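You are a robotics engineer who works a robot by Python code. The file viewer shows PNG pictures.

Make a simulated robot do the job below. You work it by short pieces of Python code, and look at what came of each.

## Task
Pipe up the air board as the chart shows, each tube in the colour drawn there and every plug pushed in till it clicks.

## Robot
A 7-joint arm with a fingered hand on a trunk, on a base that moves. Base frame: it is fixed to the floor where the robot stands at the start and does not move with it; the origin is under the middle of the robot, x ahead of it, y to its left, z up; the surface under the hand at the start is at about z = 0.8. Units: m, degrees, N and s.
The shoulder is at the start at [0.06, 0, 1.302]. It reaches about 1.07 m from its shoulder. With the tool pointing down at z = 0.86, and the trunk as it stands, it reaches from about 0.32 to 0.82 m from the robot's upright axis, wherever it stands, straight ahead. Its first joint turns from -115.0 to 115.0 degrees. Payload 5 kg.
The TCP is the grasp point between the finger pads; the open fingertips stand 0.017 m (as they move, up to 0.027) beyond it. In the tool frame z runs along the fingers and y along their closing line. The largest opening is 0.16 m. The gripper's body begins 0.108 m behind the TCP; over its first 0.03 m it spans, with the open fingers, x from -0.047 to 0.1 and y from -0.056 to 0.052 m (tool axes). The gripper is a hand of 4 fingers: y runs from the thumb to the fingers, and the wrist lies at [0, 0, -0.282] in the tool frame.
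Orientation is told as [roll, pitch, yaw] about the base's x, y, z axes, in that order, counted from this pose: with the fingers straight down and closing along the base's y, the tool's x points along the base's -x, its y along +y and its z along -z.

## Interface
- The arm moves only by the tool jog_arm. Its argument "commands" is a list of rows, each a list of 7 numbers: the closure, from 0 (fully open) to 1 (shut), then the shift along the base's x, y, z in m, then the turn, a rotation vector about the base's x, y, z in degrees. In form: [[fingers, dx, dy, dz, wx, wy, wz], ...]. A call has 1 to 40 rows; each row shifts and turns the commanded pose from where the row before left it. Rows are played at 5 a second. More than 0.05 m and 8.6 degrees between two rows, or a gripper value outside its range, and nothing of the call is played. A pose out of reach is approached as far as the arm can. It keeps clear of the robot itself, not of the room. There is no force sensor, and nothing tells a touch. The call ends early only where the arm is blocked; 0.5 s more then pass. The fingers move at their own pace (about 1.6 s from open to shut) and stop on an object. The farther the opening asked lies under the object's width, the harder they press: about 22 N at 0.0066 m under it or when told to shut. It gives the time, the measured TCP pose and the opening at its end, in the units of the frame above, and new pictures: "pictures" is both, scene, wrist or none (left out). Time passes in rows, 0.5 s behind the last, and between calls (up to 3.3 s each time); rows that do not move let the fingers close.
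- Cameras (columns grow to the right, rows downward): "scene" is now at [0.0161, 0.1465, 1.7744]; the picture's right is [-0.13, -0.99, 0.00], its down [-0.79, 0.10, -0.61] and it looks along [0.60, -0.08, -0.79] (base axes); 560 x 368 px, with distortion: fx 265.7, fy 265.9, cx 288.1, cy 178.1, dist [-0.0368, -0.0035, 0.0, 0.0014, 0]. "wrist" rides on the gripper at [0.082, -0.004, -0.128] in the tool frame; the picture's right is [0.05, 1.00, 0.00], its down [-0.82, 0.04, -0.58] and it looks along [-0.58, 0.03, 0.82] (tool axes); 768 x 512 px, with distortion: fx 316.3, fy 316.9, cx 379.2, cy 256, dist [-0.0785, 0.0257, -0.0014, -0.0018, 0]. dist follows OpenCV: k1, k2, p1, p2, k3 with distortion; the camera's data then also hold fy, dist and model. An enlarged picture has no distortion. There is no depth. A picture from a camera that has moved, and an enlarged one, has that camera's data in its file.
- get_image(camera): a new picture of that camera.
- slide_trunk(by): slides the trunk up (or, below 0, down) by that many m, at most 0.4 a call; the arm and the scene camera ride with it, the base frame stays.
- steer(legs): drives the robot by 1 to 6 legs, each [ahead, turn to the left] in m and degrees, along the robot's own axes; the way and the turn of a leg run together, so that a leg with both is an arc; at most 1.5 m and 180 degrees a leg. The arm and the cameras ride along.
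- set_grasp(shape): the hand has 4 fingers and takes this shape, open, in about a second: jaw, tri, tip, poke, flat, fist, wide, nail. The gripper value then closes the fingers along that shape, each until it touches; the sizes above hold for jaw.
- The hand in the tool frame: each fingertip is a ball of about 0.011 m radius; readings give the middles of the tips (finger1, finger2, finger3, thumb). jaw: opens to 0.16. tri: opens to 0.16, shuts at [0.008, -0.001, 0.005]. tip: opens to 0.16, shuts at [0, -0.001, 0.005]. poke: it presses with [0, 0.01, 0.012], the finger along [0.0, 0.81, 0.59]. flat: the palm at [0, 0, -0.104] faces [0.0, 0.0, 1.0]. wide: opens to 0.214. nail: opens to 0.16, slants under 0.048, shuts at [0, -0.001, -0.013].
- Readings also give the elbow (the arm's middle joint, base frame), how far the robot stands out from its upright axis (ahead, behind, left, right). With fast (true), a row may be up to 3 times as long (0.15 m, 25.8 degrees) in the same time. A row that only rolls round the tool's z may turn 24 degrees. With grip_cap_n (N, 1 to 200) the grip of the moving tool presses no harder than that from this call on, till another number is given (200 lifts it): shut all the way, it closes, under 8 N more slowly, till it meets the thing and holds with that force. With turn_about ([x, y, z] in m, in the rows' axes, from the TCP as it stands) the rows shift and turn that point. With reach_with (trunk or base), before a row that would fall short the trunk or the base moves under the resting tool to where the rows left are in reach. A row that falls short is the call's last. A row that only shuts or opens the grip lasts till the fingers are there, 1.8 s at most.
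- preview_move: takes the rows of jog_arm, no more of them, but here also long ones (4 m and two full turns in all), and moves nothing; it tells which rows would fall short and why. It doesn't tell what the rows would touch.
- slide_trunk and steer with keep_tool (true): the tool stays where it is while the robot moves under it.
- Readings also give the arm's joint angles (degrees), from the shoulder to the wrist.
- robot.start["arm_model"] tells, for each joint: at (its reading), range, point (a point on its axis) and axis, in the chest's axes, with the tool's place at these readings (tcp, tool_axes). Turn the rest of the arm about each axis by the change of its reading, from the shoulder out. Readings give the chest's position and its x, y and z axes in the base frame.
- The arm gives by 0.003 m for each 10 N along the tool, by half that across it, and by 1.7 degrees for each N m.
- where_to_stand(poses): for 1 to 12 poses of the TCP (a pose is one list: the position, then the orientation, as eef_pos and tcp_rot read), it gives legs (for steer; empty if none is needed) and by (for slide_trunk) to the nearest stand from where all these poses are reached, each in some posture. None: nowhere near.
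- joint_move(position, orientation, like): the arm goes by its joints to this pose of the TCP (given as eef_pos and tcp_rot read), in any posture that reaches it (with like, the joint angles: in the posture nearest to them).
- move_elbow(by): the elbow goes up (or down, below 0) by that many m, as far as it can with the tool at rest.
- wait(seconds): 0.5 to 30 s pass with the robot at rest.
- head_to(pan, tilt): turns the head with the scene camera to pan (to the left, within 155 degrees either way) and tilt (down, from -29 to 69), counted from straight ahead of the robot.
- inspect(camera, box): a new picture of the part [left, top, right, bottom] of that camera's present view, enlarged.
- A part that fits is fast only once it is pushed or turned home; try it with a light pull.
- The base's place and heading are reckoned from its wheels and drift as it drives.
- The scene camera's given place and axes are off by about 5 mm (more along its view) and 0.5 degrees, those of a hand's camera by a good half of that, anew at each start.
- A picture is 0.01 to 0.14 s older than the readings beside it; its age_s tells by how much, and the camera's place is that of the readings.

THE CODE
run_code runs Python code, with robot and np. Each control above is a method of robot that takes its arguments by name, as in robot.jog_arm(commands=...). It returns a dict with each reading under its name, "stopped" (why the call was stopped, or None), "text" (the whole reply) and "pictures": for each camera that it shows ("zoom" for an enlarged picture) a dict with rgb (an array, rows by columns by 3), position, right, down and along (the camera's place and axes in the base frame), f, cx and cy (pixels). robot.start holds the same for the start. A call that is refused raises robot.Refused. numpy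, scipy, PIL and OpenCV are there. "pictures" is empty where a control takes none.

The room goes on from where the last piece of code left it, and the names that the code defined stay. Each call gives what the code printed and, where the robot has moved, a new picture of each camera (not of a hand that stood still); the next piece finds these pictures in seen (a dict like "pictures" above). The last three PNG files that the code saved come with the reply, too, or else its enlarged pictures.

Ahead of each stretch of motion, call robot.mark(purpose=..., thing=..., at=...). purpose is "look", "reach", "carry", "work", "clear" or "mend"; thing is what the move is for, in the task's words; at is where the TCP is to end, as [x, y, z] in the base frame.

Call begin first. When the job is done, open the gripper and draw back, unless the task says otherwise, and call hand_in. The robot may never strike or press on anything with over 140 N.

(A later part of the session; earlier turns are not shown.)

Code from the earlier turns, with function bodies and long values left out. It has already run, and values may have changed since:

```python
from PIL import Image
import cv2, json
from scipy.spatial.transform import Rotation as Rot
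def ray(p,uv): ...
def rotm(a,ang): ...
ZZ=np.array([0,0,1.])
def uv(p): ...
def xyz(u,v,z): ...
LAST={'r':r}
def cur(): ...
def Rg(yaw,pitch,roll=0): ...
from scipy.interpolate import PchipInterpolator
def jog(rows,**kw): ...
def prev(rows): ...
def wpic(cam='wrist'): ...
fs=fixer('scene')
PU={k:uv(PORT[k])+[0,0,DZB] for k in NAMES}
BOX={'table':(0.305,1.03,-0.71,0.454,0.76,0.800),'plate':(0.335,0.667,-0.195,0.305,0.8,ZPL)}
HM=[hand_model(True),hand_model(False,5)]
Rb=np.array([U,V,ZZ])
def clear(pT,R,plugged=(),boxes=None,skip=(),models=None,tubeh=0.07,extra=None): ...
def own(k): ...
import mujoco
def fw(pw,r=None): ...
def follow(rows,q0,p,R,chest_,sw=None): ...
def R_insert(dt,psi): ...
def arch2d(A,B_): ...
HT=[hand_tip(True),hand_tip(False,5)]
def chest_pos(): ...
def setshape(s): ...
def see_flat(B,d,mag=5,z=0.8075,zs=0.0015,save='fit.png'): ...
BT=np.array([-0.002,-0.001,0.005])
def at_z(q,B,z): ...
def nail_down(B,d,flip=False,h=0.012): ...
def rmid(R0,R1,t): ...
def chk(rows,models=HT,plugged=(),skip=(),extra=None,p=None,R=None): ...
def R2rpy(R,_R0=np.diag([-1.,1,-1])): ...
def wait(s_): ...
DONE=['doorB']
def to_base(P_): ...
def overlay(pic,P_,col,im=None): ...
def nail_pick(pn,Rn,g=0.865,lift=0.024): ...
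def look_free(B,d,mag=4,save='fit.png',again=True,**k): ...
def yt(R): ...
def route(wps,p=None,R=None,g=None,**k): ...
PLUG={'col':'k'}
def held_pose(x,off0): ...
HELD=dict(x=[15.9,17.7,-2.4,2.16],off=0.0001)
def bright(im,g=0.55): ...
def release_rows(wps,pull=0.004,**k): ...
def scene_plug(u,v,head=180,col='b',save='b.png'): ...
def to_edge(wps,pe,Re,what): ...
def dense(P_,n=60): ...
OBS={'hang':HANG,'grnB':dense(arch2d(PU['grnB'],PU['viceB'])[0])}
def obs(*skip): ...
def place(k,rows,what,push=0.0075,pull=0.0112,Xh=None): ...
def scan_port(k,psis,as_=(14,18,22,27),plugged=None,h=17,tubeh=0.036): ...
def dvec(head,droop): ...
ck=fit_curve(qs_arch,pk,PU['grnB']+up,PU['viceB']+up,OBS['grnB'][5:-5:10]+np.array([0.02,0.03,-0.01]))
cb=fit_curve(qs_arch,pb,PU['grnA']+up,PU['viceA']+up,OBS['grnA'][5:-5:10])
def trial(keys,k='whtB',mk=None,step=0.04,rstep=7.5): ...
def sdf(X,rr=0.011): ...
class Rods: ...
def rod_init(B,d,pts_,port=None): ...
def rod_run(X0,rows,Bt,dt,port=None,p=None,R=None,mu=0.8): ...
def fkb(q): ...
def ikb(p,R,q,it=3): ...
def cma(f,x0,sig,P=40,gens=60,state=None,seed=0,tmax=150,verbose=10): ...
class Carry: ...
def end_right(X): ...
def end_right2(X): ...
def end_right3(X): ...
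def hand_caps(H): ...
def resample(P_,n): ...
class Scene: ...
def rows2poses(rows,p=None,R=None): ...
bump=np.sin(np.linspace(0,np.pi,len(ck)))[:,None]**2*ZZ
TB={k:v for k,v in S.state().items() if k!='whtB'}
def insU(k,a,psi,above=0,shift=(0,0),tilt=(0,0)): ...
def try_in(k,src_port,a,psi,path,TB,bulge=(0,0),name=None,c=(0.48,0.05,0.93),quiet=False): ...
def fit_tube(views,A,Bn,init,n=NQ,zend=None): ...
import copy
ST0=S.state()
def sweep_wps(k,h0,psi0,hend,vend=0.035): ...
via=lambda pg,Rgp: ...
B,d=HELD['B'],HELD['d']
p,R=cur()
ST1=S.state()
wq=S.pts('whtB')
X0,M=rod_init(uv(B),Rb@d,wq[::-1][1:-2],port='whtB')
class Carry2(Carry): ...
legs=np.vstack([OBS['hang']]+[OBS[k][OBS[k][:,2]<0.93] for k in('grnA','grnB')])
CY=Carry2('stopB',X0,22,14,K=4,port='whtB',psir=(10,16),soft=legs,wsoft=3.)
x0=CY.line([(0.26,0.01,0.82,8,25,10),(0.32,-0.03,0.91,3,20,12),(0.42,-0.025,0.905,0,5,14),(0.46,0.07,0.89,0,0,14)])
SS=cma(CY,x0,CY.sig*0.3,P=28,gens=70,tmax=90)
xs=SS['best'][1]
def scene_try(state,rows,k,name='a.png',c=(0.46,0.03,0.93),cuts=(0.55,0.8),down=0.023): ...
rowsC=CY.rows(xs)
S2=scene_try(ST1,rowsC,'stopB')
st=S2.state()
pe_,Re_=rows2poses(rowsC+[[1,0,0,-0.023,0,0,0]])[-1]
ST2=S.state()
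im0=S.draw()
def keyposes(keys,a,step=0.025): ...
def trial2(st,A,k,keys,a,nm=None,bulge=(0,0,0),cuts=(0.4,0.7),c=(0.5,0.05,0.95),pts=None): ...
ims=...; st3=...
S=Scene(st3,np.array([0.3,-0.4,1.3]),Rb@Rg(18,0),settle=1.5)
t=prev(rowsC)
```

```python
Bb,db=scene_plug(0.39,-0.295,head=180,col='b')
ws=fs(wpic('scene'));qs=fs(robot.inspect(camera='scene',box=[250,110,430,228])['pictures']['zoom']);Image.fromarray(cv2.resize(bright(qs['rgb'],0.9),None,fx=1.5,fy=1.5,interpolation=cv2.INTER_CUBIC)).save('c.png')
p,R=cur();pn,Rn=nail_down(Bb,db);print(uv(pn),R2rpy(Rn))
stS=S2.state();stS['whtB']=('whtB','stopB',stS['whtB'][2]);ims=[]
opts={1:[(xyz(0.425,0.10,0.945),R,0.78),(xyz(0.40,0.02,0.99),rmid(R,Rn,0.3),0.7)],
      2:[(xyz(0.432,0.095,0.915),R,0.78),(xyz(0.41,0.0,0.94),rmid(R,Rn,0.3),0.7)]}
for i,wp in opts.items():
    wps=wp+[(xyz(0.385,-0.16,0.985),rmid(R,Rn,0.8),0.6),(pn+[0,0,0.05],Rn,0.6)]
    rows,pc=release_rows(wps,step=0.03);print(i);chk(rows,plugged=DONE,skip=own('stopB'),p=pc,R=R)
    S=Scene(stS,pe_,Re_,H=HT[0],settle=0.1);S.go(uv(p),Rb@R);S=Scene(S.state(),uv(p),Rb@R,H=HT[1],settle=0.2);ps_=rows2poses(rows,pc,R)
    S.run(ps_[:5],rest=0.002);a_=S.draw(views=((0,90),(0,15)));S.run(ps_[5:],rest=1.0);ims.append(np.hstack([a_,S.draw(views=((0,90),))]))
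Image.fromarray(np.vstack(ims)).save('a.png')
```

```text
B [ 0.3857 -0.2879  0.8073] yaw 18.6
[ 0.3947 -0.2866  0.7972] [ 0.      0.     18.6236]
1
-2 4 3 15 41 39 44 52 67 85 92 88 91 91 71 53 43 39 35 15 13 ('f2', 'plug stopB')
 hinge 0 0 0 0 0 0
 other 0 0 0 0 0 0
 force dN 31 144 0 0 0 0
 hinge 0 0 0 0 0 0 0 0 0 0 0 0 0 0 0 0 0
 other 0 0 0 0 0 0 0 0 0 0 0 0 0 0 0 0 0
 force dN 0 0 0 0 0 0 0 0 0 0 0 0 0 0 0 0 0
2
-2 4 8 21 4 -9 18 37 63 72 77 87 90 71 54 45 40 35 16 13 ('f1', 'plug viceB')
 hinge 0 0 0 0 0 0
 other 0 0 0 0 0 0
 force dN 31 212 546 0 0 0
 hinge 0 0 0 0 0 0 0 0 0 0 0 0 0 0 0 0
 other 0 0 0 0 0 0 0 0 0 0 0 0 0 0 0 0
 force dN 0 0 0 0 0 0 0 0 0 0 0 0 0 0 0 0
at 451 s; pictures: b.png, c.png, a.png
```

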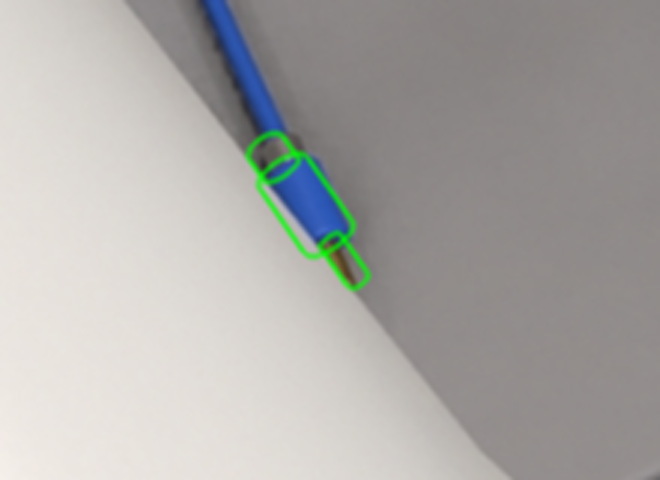

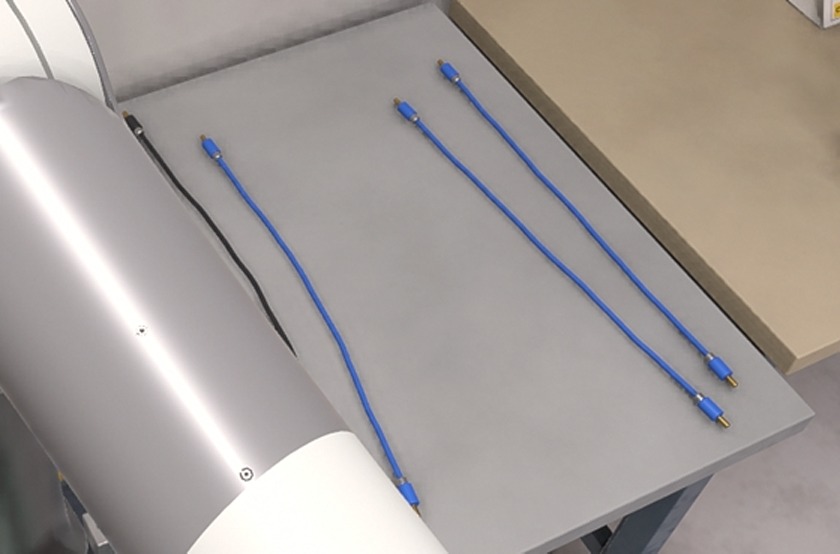

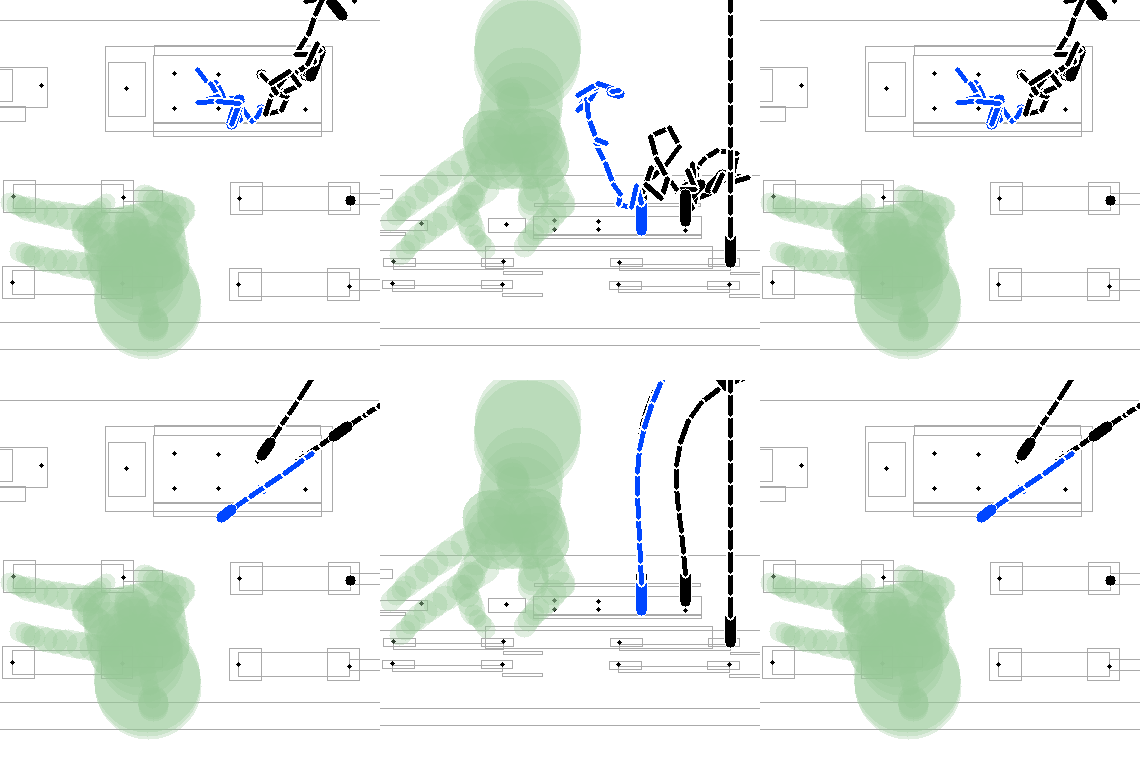

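```python
def Hmix(t,A=None,B_=None):
    A=A or HT[0];B_=B_ or HT[1];return {k:(1-t)*A[k]+t*B_[k] for k in A}
def tension(S):
    o={};i=0
    for nm,(A,Bn,P_) in S.tubes.items():
        if Bn: f=S.d.efc_force[6+6*i:12+6*i].reshape(2,3).sum(0);o[nm]=round(float(np.linalg.norm(f)),1);i+=1
    return o
def opened(st,p_,R_,H1=None):
    for t in(0.2,0.4,0.6,0.8,1): S=Scene(st,p_,R_,H=Hmix(t,None,H1),settle=0.12);st=S.state()
    S.rest(0.3);return S
def run_t(S,ps_):
    for p_,R_ in ps_:
        S.go(p_,R_);print('%.1f/%.1f'%(S.read()[2],max(tension(S).values())),end=' ')
    print()
S=Scene(stS,pe_,Re_,H=HT[0],settle=0.1);S.go(uv(p),Rb@R);S.rest(0.3);print(S.read(),tension(S))
im=overlay(fw(wpic()),dense(S.pts('grnB')),(0,255,0));im=overlay(fw(wpic()),dense(S.pts('grnA')),(255,255,0),im=im);Image.fromarray(im).save('b.png')
S=opened(S.state(),uv(p),Rb@R);print(S.read(),tension(S));stO=S.state();ims=[S.draw()]
pc=p+[0,0,0.004];pu=uv(pc);print(pu)
opts={1:[(-0.02,-0.003,0.003),(-0.027,-0.03,0.008),(-0.035,-0.065,0.022),(-0.06,-0.11,0.06)],2:[(-0.021,-0.004,0.008),(-0.028,-0.035,0.018),(-0.045,-0.07,0.04),(-0.07,-0.12,0.08)]}
RW={}
for i,wp in opts.items():
    wps=[(pc+xyz(*x),R,0.84) for x in wp]+[(xyz(0.385,-0.16,0.985),rmid(R,Rn,0.7),0.7),(pn+[0,0,0.05],Rn,0.6)]
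    rows=[[0.84,0,0,0,0,0,0]]+route(wps[:4],p=pc,R=R,g=0.84,step=0.016)+route(wps[4:],p=wps[3][0],R=R,g=0.84);RW[i]=rows;print(i);chk(rows,plugged=DONE,skip=own('stopB'),p=pc,R=R)
    S=Scene(stO,uv(p),Rb@R,H=HT[1],settle=0.1);ps_=rows2poses(rows,pc,R);run_t(S,ps_[:7]);a_=S.draw(views=((0,90),(0,15)));run_t(S,ps_[7:]);S.rest(1);ims.append(np.hstack([a_,S.draw(views=((0,90),))]))
Image.fromarray(np.vstack(ims)).save('a.png')
```

```text
(0, 0, np.float64(0.8598281839061818)) {'grnB': 0.5, 'grnA': 0.2, 'whtB': 0.2}
(0, 0, np.float64(1.1142897763251773)) {'grnB': 0.5, 'grnA': 0.1, 'whtB': 0.2}
[0.4684 0.1222 0.876 ]
1
-2 0 2 11 2 -5 -11 -10 -9 -4 6 12 28 58 79 82 89 79 55 45 40 18 13 ('f1', 'plug viceB')
2.9/1.5 3.4/1.9 13.6/6.9 4.7/1.7 3.2/1.4 1.6/0.9 5.2/2.9 
5.3/3.2 1.3/1.0 15.8/8.7 27.5/16.4 1.5/1.1 0.0/0.3 0.0/0.2 0.0/0.2 0.0/0.2 0.0/0.2 0.0/0.2 0.0/0.2 0.0/0.2 0.4/0.2 0.7/0.2 1.0/0.2 
2
-2 0 3 13 5 2 -1 -5 -7 -3 8 23 31 48 76 83 86 91 73 51 44 39 17 13 ('f1', 'plug viceB')
2.9/1.5 1.4/0.8 107.9/42.6 27.5/11.7 11.7/6.0 27.4/13.8 71.3/31.6 
42.4/15.8 79.4/40.5 47.5/27.6 48.2/23.4 0.0/0.3 1.1/0.5 0.0/0.3 0.0/0.2 0.0/0.2 0.0/0.2 0.0/0.3 0.0/0.2 0.0/0.2 0.0/0.2 0.4/0.2 1.0/0.2 0.8/0.2
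at 451 s; pictures: b.png, a.png
```

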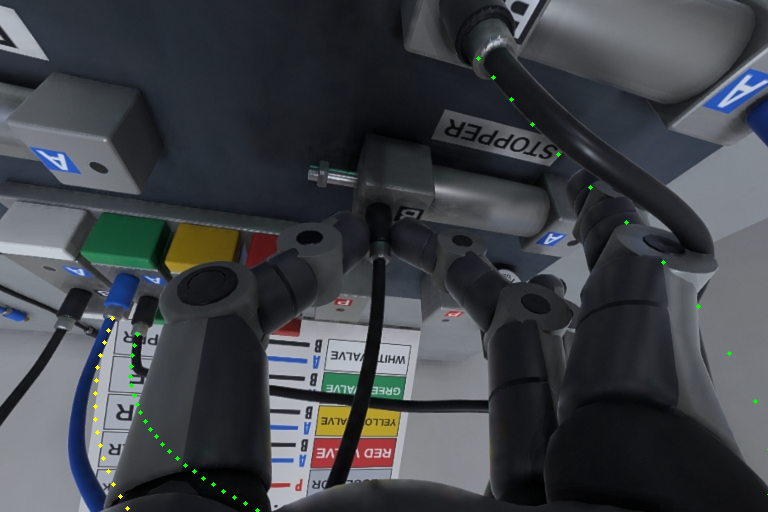

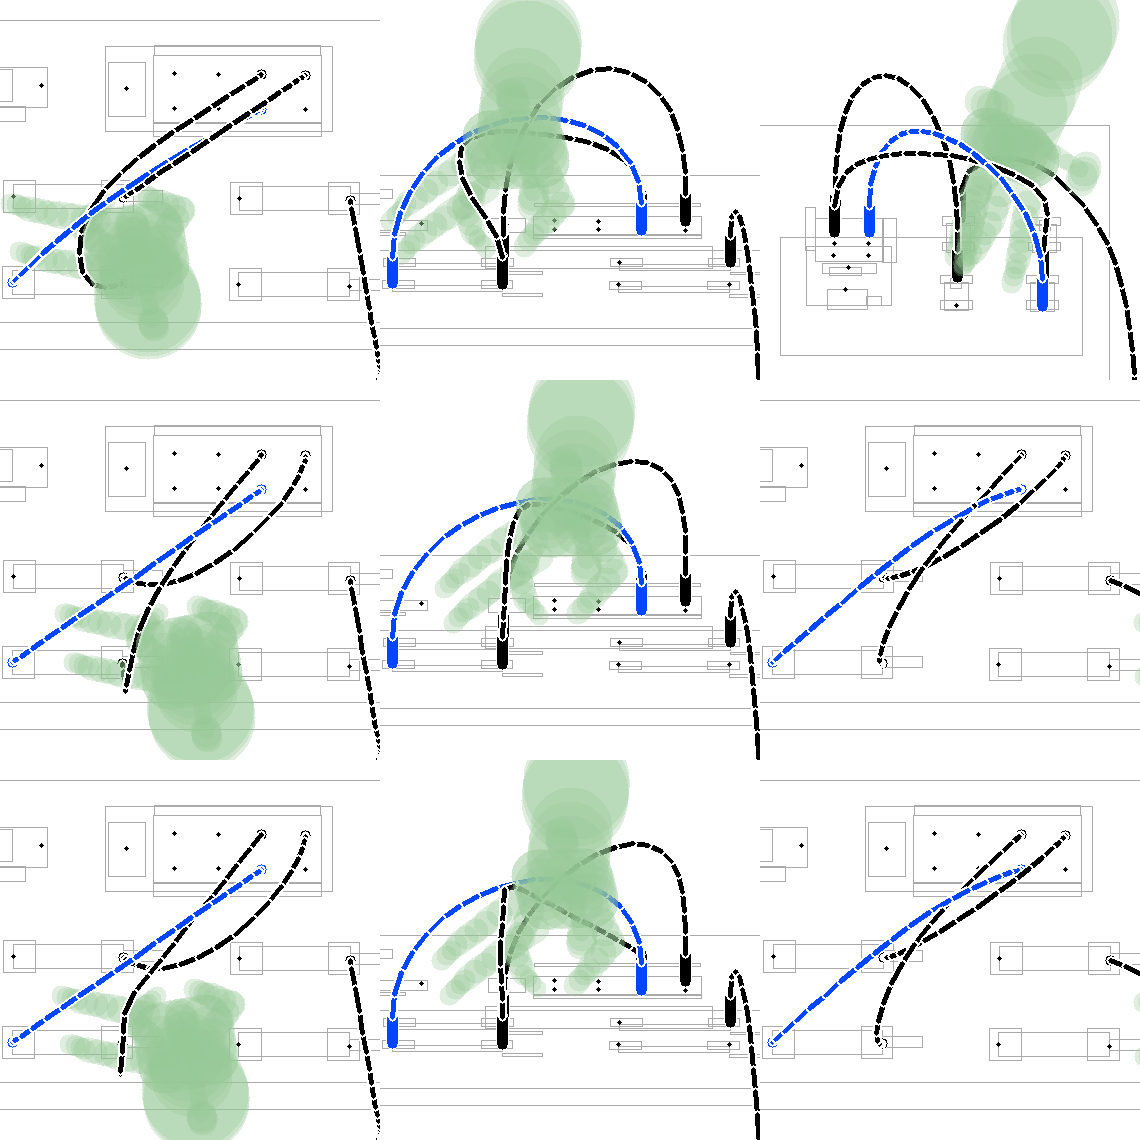

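```python
w=fw(wpic());Tw=lambda x:uv(p+R@np.array(x))
init=np.array([PU['grnB']+[0,0,0.03],[0.60,-0.015,0.92],[0.56,0.05,0.935],[0.51,0.14,0.94],Tw([-0.036,0.078,-0.066]),Tw([0,0.081,-0.066]),Tw([0.036,0.078,-0.066]),[0.385,0.15,0.915],PU['viceB']+[0,0,0.03]])
pw=[(510,82),(530,105),(570,140),(620,170),(670,205),(700,240),(708,262),(703,300),(708,345),(487,406),(400,405),(330,398),(272,392),(150,372),(140,345)]
print(np.linalg.norm(np.diff(init,axis=0),axis=1).sum())
gb=fit_tube([(w,pw)],'grnB','viceB',init);print(gb.round(3));print(((to_base(gb)-p)@R)[9:16].round(3))
st=dict(stS,grnB=('grnB','viceB',gb))
S=Scene(st,uv(p),Rb@R,H=HT[0],settle=1.0,mu=0.8);print(S.read(),tension(S));stR=S.state()
im=overlay(w,dense(S.pts('grnB')),(0,255,0),im=bright(w['rgb'],0.7).copy());im=overlay(w,dense(gb),(255,0,0),im=im);im=overlay(w,dense(S.pts('grnA')),(255,255,0),im=im);Image.fromarray(im).save('b.png');Image.fromarray(S.draw()).save('a.png')
```

```text
0.4456492081639648
fit cost 26.2
[[ 0.607 -0.029  0.891]
 [ 0.605 -0.019  0.914]
 [ 0.6    0.002  0.928]
 [ 0.593  0.026  0.933]
 [ 0.584  0.05   0.932]
 [ 0.574  0.074  0.93 ]
 [ 0.563  0.096  0.93 ]
 [ 0.551  0.119  0.933]
 [ 0.536  0.14   0.936]
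 [ 0.52   0.159  0.938]
 [ 0.501  0.176  0.94 ]
 [ 0.479  0.189  0.942]
 [ 0.455  0.196  0.944]
 [ 0.429  0.197  0.944]
 [ 0.405  0.189  0.942]
 [ 0.386  0.174  0.934]
 [ 0.376  0.154  0.921]
 [ 0.375  0.136  0.904]
 [ 0.377  0.124  0.881]]
[[-0.08   0.027 -0.036]
 [-0.066  0.048 -0.044]
 [-0.05   0.064 -0.054]
 [-0.03   0.076 -0.065]
 [-0.007  0.081 -0.075]
 [ 0.017  0.078 -0.083]
 [ 0.04   0.067 -0.085]]
(0, 0, np.float64(1.344928356880918)) {'grnB': 0.5, 'grnA': 0.2, 'whtB': 0.2}
at 451 s; pictures: b.png, a.png
```

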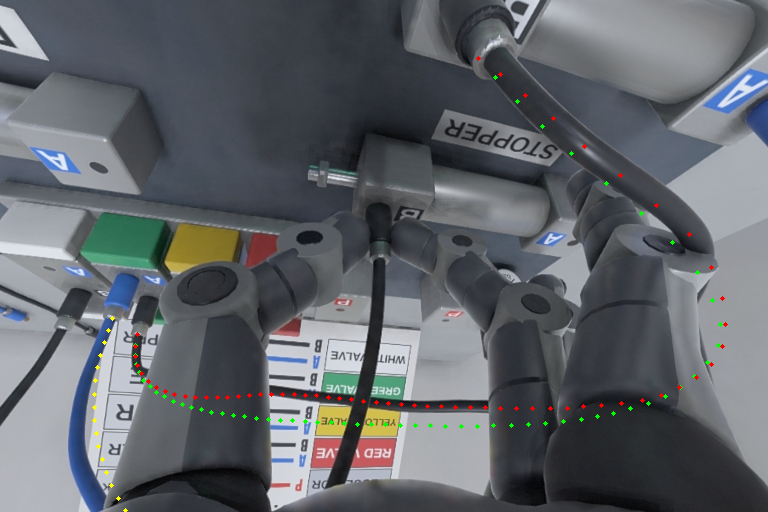

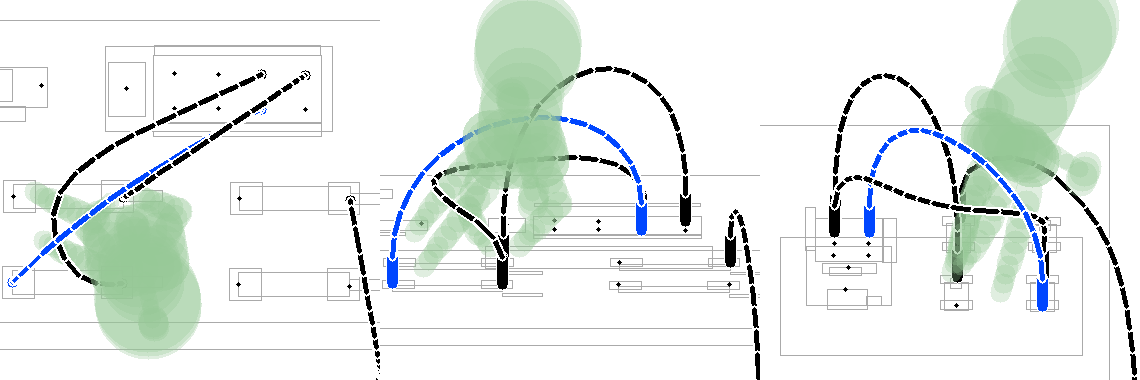

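```python
def _hand(s,H):
    s.m.opt.disableflags|=int(mujoco.mjtDisableBit.mjDSBL_MIDPHASE);g0=s.m.body_geomadr[s.m.body('hand').id];s.caps=hand_caps(H)
    for i,(a,b,r_) in enumerate(s.caps[:12]):
        v=b-a;L=np.linalg.norm(v);q_=np.zeros(4);mujoco.mju_quatZ2Vec(q_,v/L);s.m.geom_pos[g0+i]=(a+b)/2;s.m.geom_quat[g0+i]=q_;s.m.geom_size[g0+i,1]=L/2;s.m.geom_rbound[g0+i]=L/2+r_
Scene.hand=_hand
HO=copy.deepcopy(HT[1])
def Hc(g):
    """hand model for a closure (1 = on a plug)"""
    if g>=0.86: return Hmix(min(1,(1-g)/0.14))
    H=copy.deepcopy(HT[1]);e=(0.86-g)*0.08
    for f,sg in(('thumb',-1),('f2',1)): H[f][:4,1]+=sg*e*np.linspace(1,0.9,4);H[f][4:8,1]+=sg*e*np.linspace(0.9,0.55,4);H[f][8:12,1]+=sg*e*np.linspace(0.55,0,4)
    return H
def play(S,rows,p0,R0,g0=1,quiet=False):
    o=[];pp,RR=uv(p0),Rb@R0
    for row,(p_,R_) in zip(rows,rows2poses(rows,p0,R0)):
        mx=0;fm=0;rv=Rot.from_matrix(R_@RR.T).as_rotvec()
        for t in np.linspace(0,1,11)[1:]:
            if row[0]!=g0: S.hand(Hc(g0+(row[0]-g0)*t))
            S.go(pp+(p_-pp)*t,Rot.from_rotvec(rv*t).as_matrix()@RR,0.02);mx+=max(list(tension(S).values())+[0])/10
        g0=row[0];pp,RR=p_,R_;o.append(mx)
    if not quiet: print(' tension',' '.join('%.1f'%x for x in o))
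    return np.array(o)
def tilted(pc,R,ang,axis,about):
    Q=Rot.from_rotvec(np.radians(ang)*axis).as_matrix();return about+Q@(pc-about),Q@R
pin=p+R@BT;hd=xyz(np.cos(np.radians(10)),np.sin(np.radians(10)),0)
def rel(tilt,gopen,offs,dpsi=0):
    p1,R1=tilted(p,R,tilt,hd,pin);R2=rotm(ZZ,np.radians(dpsi))@R1
    r0=[[1,0,0,-0.004,0,0,0]] if False else []
    r1=route([(p1,R1,1)],p=p,R=R,g=1,rstep=6) if tilt else []
    r2=[[gopen,0,0,0,0,0,0]]+route([(p1+xyz(*x),rmid(R1,R2,(i+1)/len(offs)),gopen) for i,x in enumerate(offs)],p=p1,R=R1,g=gopen,step=0.016);return r1+r2
C={'tilt15':rel(15,0.86,[(-0.008,-0.003,0.012),(-0.014,-0.022,0.028),(-0.022,-0.06,0.04),(-0.035,-0.12,0.065)]),
   'tilt15b':rel(15,0.86,[(-0.018,-0.003,0.004),(-0.022,-0.03,0.008),(-0.024,-0.07,0.02),(-0.035,-0.125,0.05)]),
   'tilt8':rel(8,0.86,[(-0.018,-0.003,0.002),(-0.021,-0.03,0.004),(-0.022,-0.07,0.012),(-0.03,-0.125,0.04)]),
   'none':rel(0,0.86,[(-0.018,-0.003,0.0),(-0.02,-0.03,0.0),(-0.02,-0.07,0.005),(-0.025,-0.125,0.03)])}
ims=[]
for k,rows in C.items():
    print(k);chk(rows,plugged=DONE,skip=own('stopB'));S=Scene(stR,uv(p),Rb@R,H=HT[0],settle=0.2,mu=0.8);n=len(rows)-4;play(S,rows[:n],p,R);a_=S.draw(views=((0,90),(0,15)));pp,RR=rows2poses(rows[:n])[-1];play(S,rows[n:],Rb.T@pp,Rb.T@RR,0.86);ims.append(np.hstack([a_,S.draw(views=((0,90),))]))
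Image.fromarray(np.vstack(ims)).save('a.png')
```

```text
tilt15
-2 -2 -2 -2 -2 0 1 4 12 15 12 12 10 15 25 31 ('f2', 'plug stopB')
 tension 0.5 0.4 0.4 0.3 0.2 0.5 1.5 3.6 7.9 9.8 6.9 8.3
 tension 18.9 22.8 29.4 20.6
tilt15b
-2 -2 -2 -2 -2 -1 7 4 2 1 1 4 7 12 21 27 ('f2', 'plug stopB')
 tension 0.5 0.4 0.4 0.3 0.2 0.4 0.7 0.7 0.5 0.4 0.4 0.4
 tension 0.4 0.4 0.3 0.3
tilt8
-2 -2 -2 0 7 2 -3 -3 0 -3 -4 -4 0 5 ('f1', 'plug viceB')
 tension 0.5 0.4 0.4 0.4 0.5 0.6 0.6 0.5 0.5 0.5
 tension 0.4 0.4 0.4 0.3
none
-2 0 3 4 -3 -7 -7 -7 -5 -3 -1 1 ('f1', 'plug viceB')
 tension 1.1 1.8 1.1 0.8 0.8 0.7 0.7 0.8
 tension 1.0 0.9 0.6 0.3
at 451 s; pictures: a.png
```

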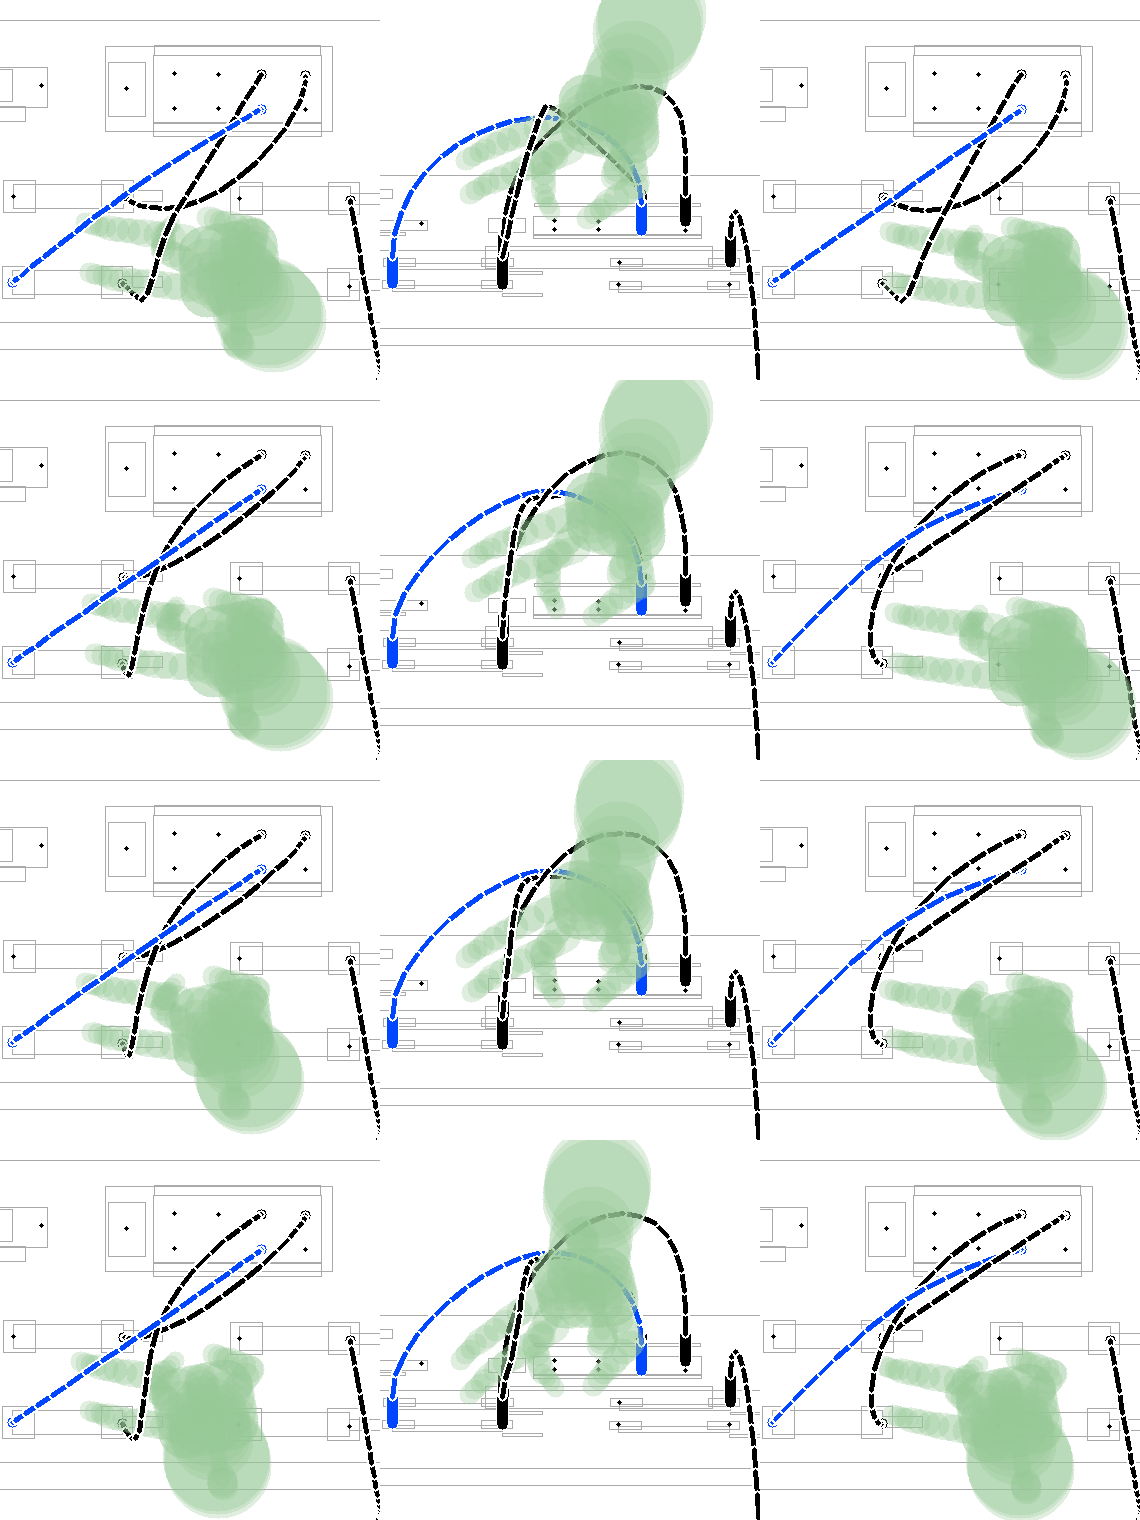

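```python
def chk2(rows,skip=(),p=None,R=None,plugged=None,tubeh=0.03):
    if p is None: p,R=cur()
    o=[clear(p_,Rb.T@R_,DONE if plugged is None else plugged,skip=skip,models=[Hc(row[0])],tubeh=tubeh) for row,(p_,R_) in zip(rows,rows2poses(rows,p,R))]
    print(' rigid',' '.join('%d'%round(c[0]*1e3) for c in o),min(o[1:] or o)[1:]);return min(o[1:] or o)[0]
def rel2(dz=0,du=0):
    ws=[]
    for x,ti in zip([(-0.019,-0.004,0.001),(-0.022,-0.03,0.002),(-0.022,-0.07,0.006),(-0.026,-0.125,0.02),(-0.04,-0.17,0.05)],(5,9,10,9,5)):
        p1,R1=tilted(p,R,ti,hd,pin);ws.append((p1+xyz(*x)+xyz(du,0,dz),R1,0.86))
    return [[0.86,0,0,0,0,0,0]]+route(ws,p=p,R=R,g=0.86,step=0.017),ws[-1]
for dz,du in((0,0),(0.006,-0.003),(-0.003,0.003)):
    rows,we=rel2(dz,du);chk2(rows,skip=own('stopB'))
    for mu in(0.5,1.0): S=Scene(stR,uv(p),Rb@R,H=HT[0],settle=0.2,mu=mu);play(S,rows,p,R)
rows,we=rel2();print(uv(we[0]));Image.fromarray(S.draw()).save('a.png')
```

```text
rigid 2 4 9 10 18 28 18 13 17 22 31 44 57 60 ('thumb', 'plug stopB')
 tension 0.6 0.7 0.6 0.6 0.5 0.5 0.4 0.6 0.4 0.3 0.3 0.3 0.3 0.3
 tension 1.5 2.2 1.0 0.8 0.6 0.5 0.5 0.5 0.5 0.3 0.3 0.3 0.3 0.3
 rigid 2 4 6 13 17 27 28 20 20 24 30 39 51 63 64 ('thumb', 'plug stopB')
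 tension 0.6 1.0 1.7 1.5 0.5 0.5 0.5 0.5 0.5 0.5 0.3 0.3 0.3 0.3 0.3
 tension 1.5 3.2 6.9 2.5 0.6 0.5 0.5 0.5 0.5 0.5 0.3 0.3 0.3 0.3 0.3
 rigid 2 5 7 8 17 25 15 10 14 19 28 41 54 57 ('thumb', 'plug stopB')
 tension 0.6 0.5 0.5 0.5 0.5 0.5 0.4 0.4 0.3 0.3 0.3 0.3 0.3 0.3
 tension 1.5 1.6 0.7 0.8 0.5 0.5 0.4 0.5 0.4 0.3 0.3 0.3 0.3 0.3
[ 0.4285 -0.0481  0.9221]
at 451 s; pictures: a.png
```

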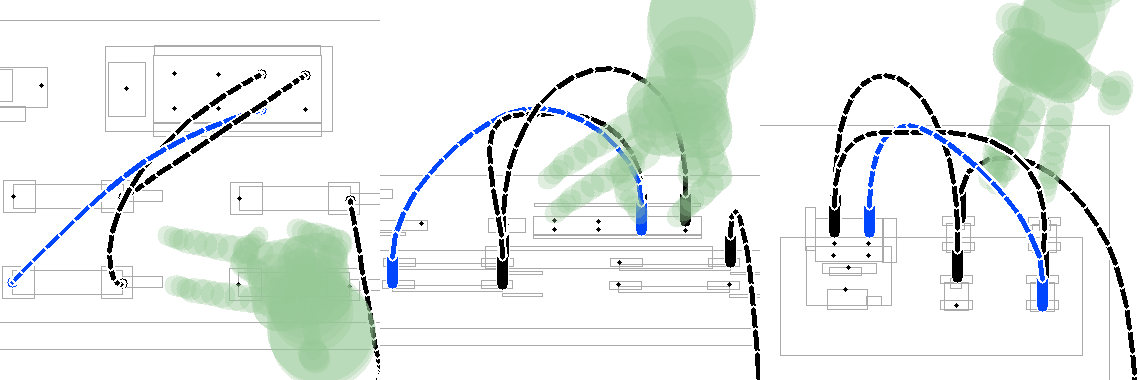

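```python
pn,Rn=nail_down(Bb,db,True);ph=pn+xyz(0,-0.012,0.06)
y0=yt(we[1])[1];yn=y0+(yt(Rn)[1]-y0)%360-360;sw0=yt(we[1])[0];print(y0,yn)
ws_=[]
for x,ti in zip([(-0.019,-0.004,0.0005),(-0.022,-0.03,0.001),(-0.022,-0.07,0.005),(-0.026,-0.125,0.02)],(5,9,10,9)):
    p1,R1=tilted(p,R,ti,hd,pin);ws_.append((p1+xyz(*x),R1,0.86))
rowsR=[[0.86,0,0,-0.004,0,0,0]]+route(ws_,p=p,R=R,g=0.86,step=0.017)
sw0,y0=yt(ws_[-1][1]);yn=y0+(yt(Rn)[1]-y0)%360-360
rowsG=route([(xyz(0.425,-0.07,0.955),(sw0*0.6,y0-8),0.8),(xyz(0.405,-0.17,0.985),(sw0*0.1,y0-60),0.7),(xyz(0.395,-0.28,0.94),(sw0*0,yn+45),0.5),(ph,(sw0*0,yn),0.4)],p=ws_[-1][0],R=ws_[-1][1],g=0.86,rstep=8)
OBS['whtB']=dense(ST2['whtB'][2])
rows=rowsR+rowsG;t=prev(rows);chk(rowsG,plugged=DONE,extra=obs(),p=ws_[-1][0],R=ws_[-1][1])
print(follow(rows,LAST['r']['joint angles'],p,R,chest_pos()).round(0)[::4])
if 'every row' in t:
    robot.mark(purpose='clear',thing='let go of the black plug in STOPPER B',at=list(map(float,ws_[-1][0])))
    r=jog(rowsR,grip_cap_n=12)
    Image.fromarray(bright(wpic()['rgb'],0.75)).save('b.png')
```

```text
27.616639458164016 -161.37635864915654
38 rows: every row is in reach
fingertips at the last pose, as now bent (base frame): [[0.532, -0.24, 0.851], [0.478, -0.174, 0.849], [0.475, -0.258, 0.851], [0.469, -0.145, 0.852]]
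14 30 33 29 33 39 45 46 48 52 54 50 54 64 80 99 103 106 109 108 106 103 96 84 67 49 41 ('f1', 'tube')
[[-31.  60.   1. 122.  10. -31. -81.   1.]
 [-11.  61.   8. 125.  -9. -33. -77.   1.]
 [ -1.  59.   8. 126. -21. -31. -77.   1.]
 [  8.  50.  11. 128. -33. -14. -75.   1.]
 [ 18.  43.  17. 124. -32.  13. -68.   1.]
 [ 16.  42.  11. 120. -22.  20. -53.   1.]
 [ 15.  44.   4. 116. -12.  22. -37.   1.]
 [ 13.  48.  -2. 112.  -1.  24. -20.   1.]
 [ 11.  53.  -8. 107.  12.  24.  -2.   1.]
 [  9.  63. -11. 101.  26.  23.  18.   1.]]
t 453.6 stop None uvz [ 0.4425 -0.0009  0.8893] rot [11.0, -24.2, 24.0] open 0.0224 q [2.6, 57.8, 8.5, 126.7, -22.6, -29.2, -78.6] chest [-0.0758, 0.0021, 1.3597]
at 454 s; pictures: scene, wrist, b.png
```

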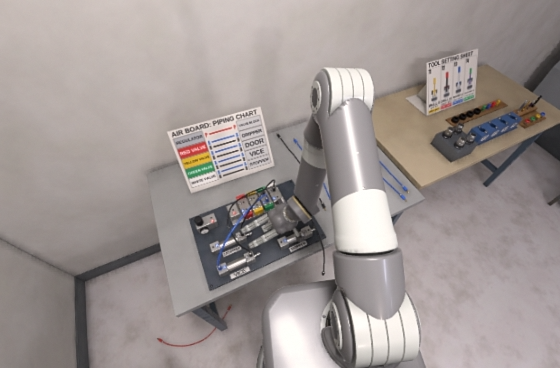

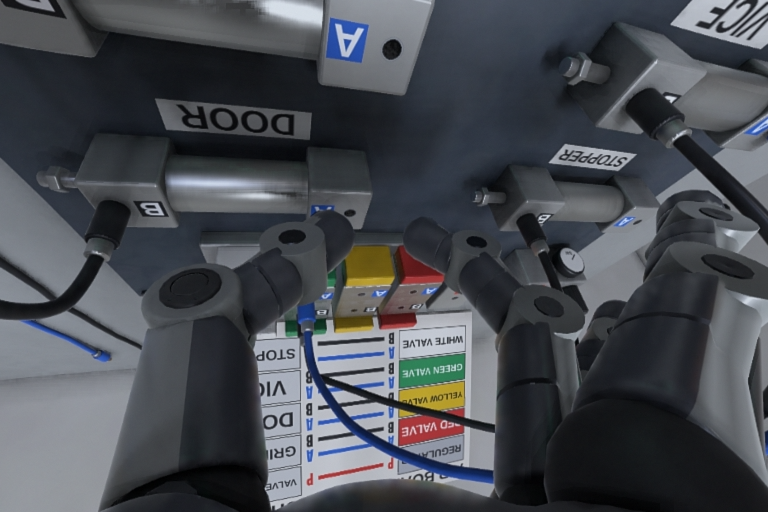

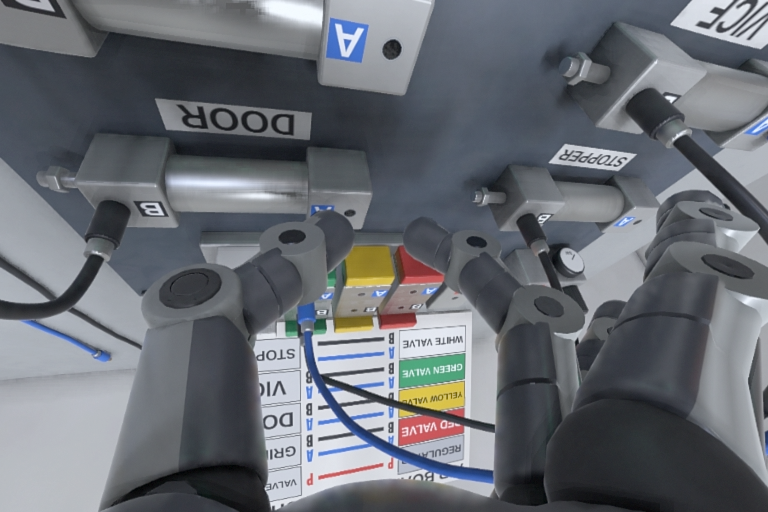

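```python
robot.mark(purpose='reach',thing='blue tube for white A to STOPPER A (its near plug)',at=list(map(float,pn)))
r=jog(rowsG,grip_cap_n=12)
if not r['stopped']:
    PLUG['col']='b';B,d,yaw,q=see_flat(Bb,db);B=at_z(q,B,0.8073);print(uv(B))
    ws=fs(wpic('scene'));qs=fs(robot.inspect(camera='scene',box=[185,160,355,272])['pictures']['zoom']);qs_arch=qs
    Image.fromarray(cv2.resize(bright(qs['rgb'],0.8),None,fx=1.7,fy=1.7,interpolation=cv2.INTER_CUBIC)).save('a.png')
```

```text
t 459.4 stop None uvz [ 0.4005 -0.2984  0.8547] rot [0.1, 0.0, -161.8] open 0.095 q [7.4, 64.1, -12.9, 100.1, 30.0, 23.0, 18.9] chest [-0.0761, 0.0009, 1.3612]
score 121 B [ 0.3799 -0.2863  0.8081] d [-0.9845  0.1754  0.0058] yaw 7.9
[ 0.3794 -0.2862  0.8073]
at 459 s; pictures: scene, wrist, fit.png, a.png
```

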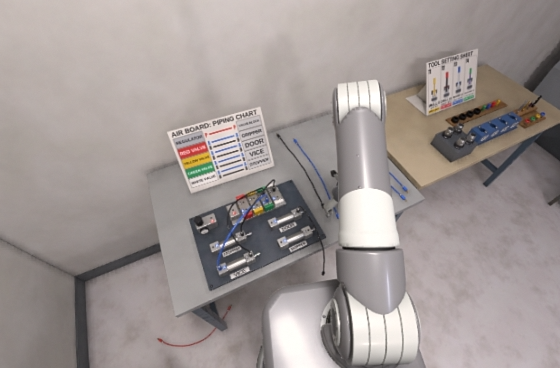

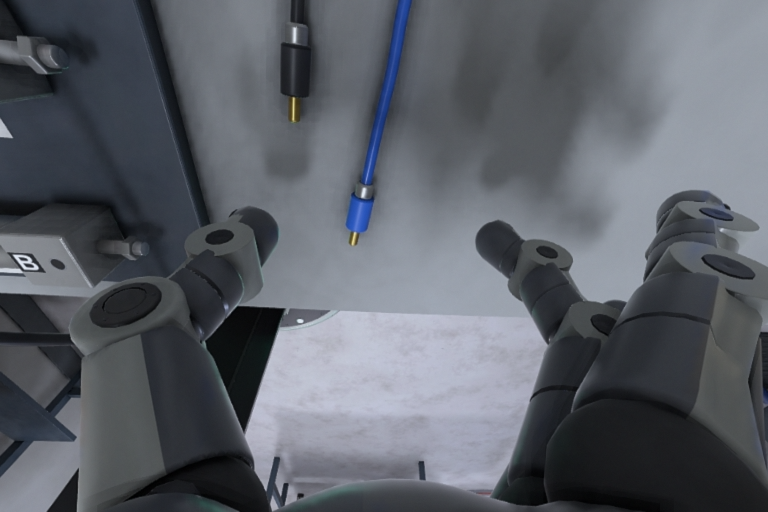

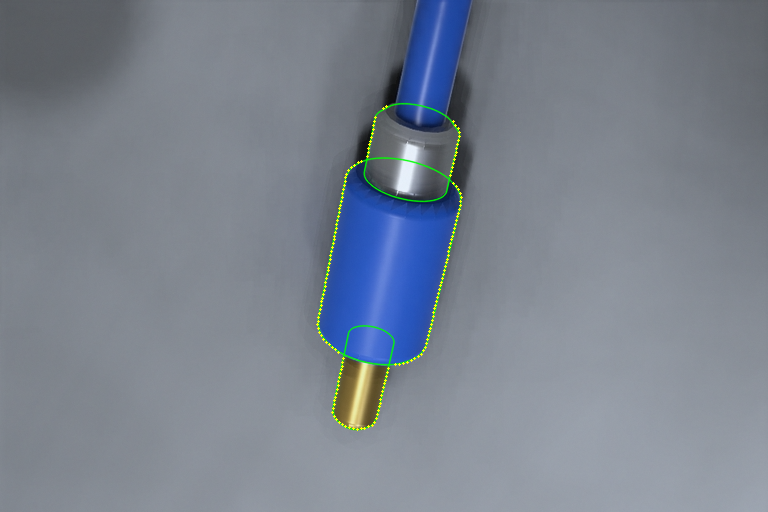

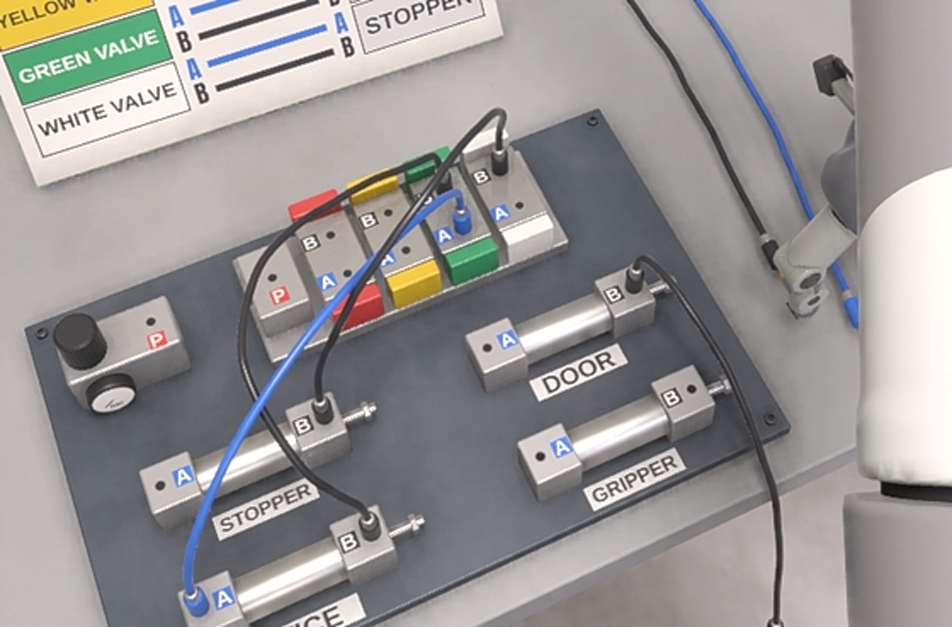

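```python
def pick_to_edge(B,d,flip,pe,Re,wps,what):
    d=d*[1,1,0];d/=np.linalg.norm(d);pn,Rn=nail_down(B,d,flip)
    if LAST['r']['shape']!='nail': setshape('nail')
    rows=[[0.85]+r_[1:] for r_ in route([(pn+[0,0,0.02],Rn,0.85)],step=0.008)];t=prev(rows+[[1,0,0,-0.021,0,0,0]])
    if 'every row' not in t: return False
    r=jog(rows,grip_cap_n=12)
    if r['opening']>0.03: wait(0.5)
    B2,d2,yaw,q=see_flat(B,d);B2=at_z(q,B2,0.8073);print('change',(B2-B)*1e3)
    if np.linalg.norm(B2-B)>0.004: return False
    d2[2]=0;d2/=np.linalg.norm(d2);pn,Rn=nail_down(B2,d2,flip)
    if not nail_pick(pn,Rn): return False
    return to_edge(wps,pe,Re,what)
pn,Rn=nail_down(B,d,True);print(clear(uv(pn),Rn,DONE,models=HM,boxes={k:v for k,v in BOX.items() if k!='table'},extra=OBS['hang']))
ok=pick_to_edge(B,d,True,xyz(0.217,-0.345,0.794),Rg(18+2-180,0),[(xyz(0.31,-0.325,0.825),Rg(18+2-180,0),1)],'blue tube for white A to STOPPER A');print(ok)
```

```text
(np.float64(0.03694581734250269), 'thumb', 'plate')
7 rows: every row is in reach
fingertips at the last pose, as now bent (base frame): [[0.512, -0.274, 0.812], [0.477, -0.243, 0.79], [0.452, -0.282, 0.812], [0.452, -0.066, 0.791]]
t 462.0 stop None uvz [ 0.3942 -0.2895  0.817 ] rot [0.1, 0.1, -172.2] open 0.0677 q [7.4, 68.6, -12.2, 98.6, 36.2, 20.1, 25.4] chest [-0.076, 0.0008, 1.3611]
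score 124 B [ 0.3811 -0.2857  0.8078] d [-0.9842  0.1769  0.0049] yaw 7.8
change [1.1169 0.9747 0.    ]
t 464.7 stop None uvz [ 0.3948 -0.2901  0.7983] rot [0.1, 0.1, -172.2] open 0.0106 q [8.0, 71.3, -11.6, 96.4, 36.6, 19.2, 25.4] chest [-0.0761, 0.001, 1.3611]
[[0.0007, 0.0152, -0.012], [0.0003, -0.0195, -0.0139]]
t 465.8 stop None uvz [ 0.395  -0.2887  0.8215] rot [0.1, 0.1, -172.2] open 0.0094 q [7.2, 68.1, -12.4, 99.0, 36.0, 20.2, 25.4] chest [-0.0758, 0.0008, 1.3611]
7 rows: every row is in reach
fingertips at the last pose, as now bent (base frame): [[0.378, -0.351, 0.793], [0.318, -0.276, 0.806], [0.32, -0.367, 0.792], [0.307, -0.246, 0.808]]
9 11 11 10 12 35 43 ('f3', 'table')
t 467.9 stop None uvz [ 0.2184 -0.3462  0.7924] rot [-0.2, -0.2, -159.9] open 0.0093 q [37.5, 68.4, -1.0, 110.3, 27.5, 2.1, 3.7] chest [-0.0757, 0.0007, 1.3611]
True
at 470 s; pictures: scene, wrist, fit.png
```

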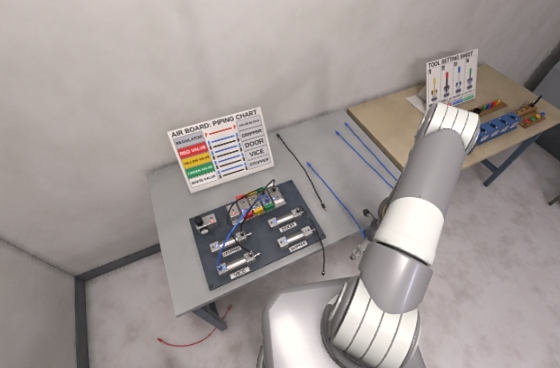

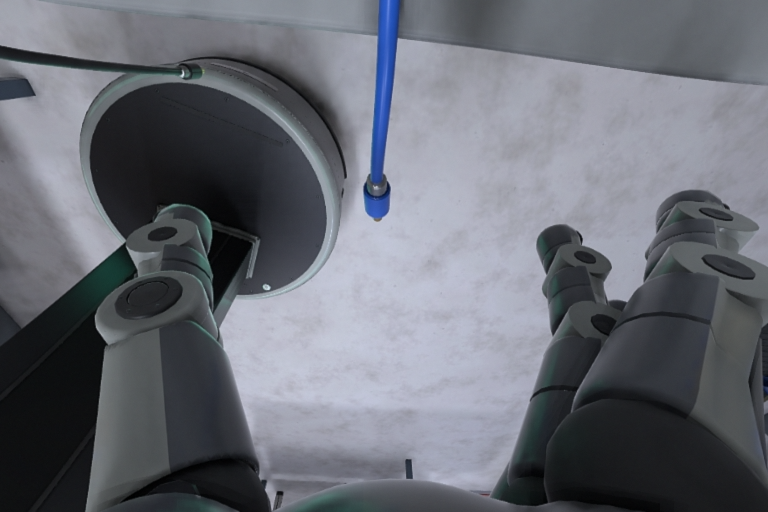

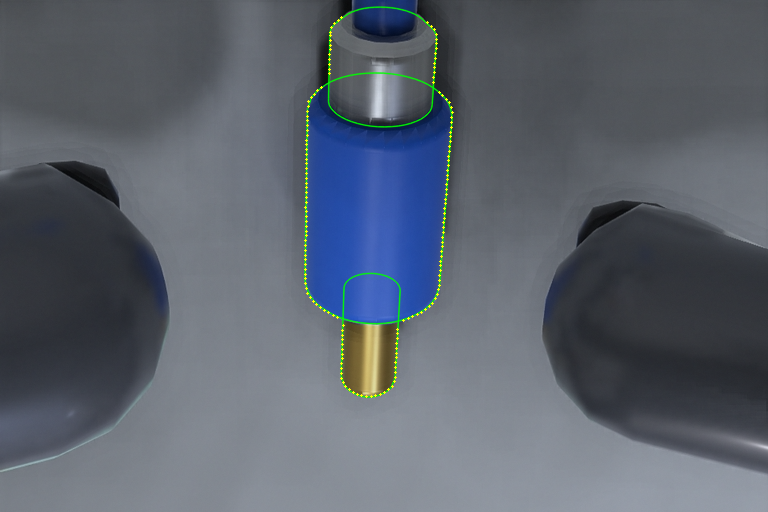

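```python
w=fw(wpic());o,rr=ray(w,np.array([377,216.]));B=o+rr*(0.755-o[2])/rr[2]
B,d,q,s=look_free(B,dvec(2,35),mag=5,cone=25);Bg,dg=B,d
Bf,df=scene_plug(0.71,-0.33,head=0,col='b')
Z=lambda l:np.array(l,float)/1.7
gb=fit_tube([(qs_arch,Z([(443,163),(432,155),(400,165),(350,190),(300,222),(262,262),(243,320),(245,375),(265,420),(300,465),(340,495)]))],'grnB','viceB',ck+bump[:,2:]*np.array([0.02,0.02,-0.02]))
ga=fit_tube([(qs_arch,Z([(458,195),(445,197),(415,220),(380,255),(340,300),(300,350),(260,405),(225,465),(200,530),(190,580)]))],'grnA','viceA',cb)
wb=fit_tube([(qs_arch,Z([(502,120),(495,111),(475,130),(440,175),(400,228),(365,280),(335,335),(319,375)]))],'whtB','stopB',ST2['whtB'][2])
print(gb[::2].round(3),ga[::2].round(3),wb[::2].round(3))
STa=dict(grnB=('grnB','viceB',gb),grnA=('grnA','viceA',ga),whtB=('whtB','stopB',wb),doorB=ST0['doorB'])
S=Scene(STa,np.array([0.3,-0.4,1.3]),Rb@Rg(18,0),settle=0.002,mu=1.0);im0=S.draw();S.rest(1.5);STb=S.state();Image.fromarray(np.vstack([im0,S.draw()])).save('a.png')
```

```text
score 84 B [ 0.2161 -0.3427  0.7519] yaw 18.8 droop 33.0
B [ 0.7179 -0.3022  0.8073] yaw -154.3
fit cost 7.6
fit cost 3.3
fit cost 3.3
[[ 0.607 -0.029  0.891]
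 [ 0.595 -0.018  0.939]
 [ 0.573  0.013  0.972]
 [ 0.553  0.055  0.993]
 [ 0.534  0.101  1.006]
 [ 0.502  0.14   1.007]
 [ 0.459  0.162  0.993]
 [ 0.417  0.16   0.965]
 [ 0.389  0.14   0.928]
 [ 0.377  0.124  0.881]] [[ 0.569 -0.028  0.891]
 [ 0.556 -0.021  0.939]
 [ 0.529  0.001  0.976]
 [ 0.501  0.036  1.001]
 [ 0.474  0.078  1.012]
 [ 0.448  0.121  1.009]
 [ 0.425  0.164  0.994]
 [ 0.404  0.202  0.967]
 [ 0.387  0.23   0.928]
 [ 0.379  0.246  0.881]] [[ 0.607 -0.077  0.891]
 [ 0.598 -0.078  0.941]
 [ 0.577 -0.072  0.987]
 [ 0.549 -0.052  1.025]
 [ 0.519 -0.018  1.045]
 [ 0.491  0.025  1.043]
 [ 0.474  0.066  1.018]
 [ 0.467  0.096  0.978]
 [ 0.469  0.115  0.931]
 [ 0.472  0.124  0.881]]
at 472 s; pictures: fit.png, b.png, a.png
```

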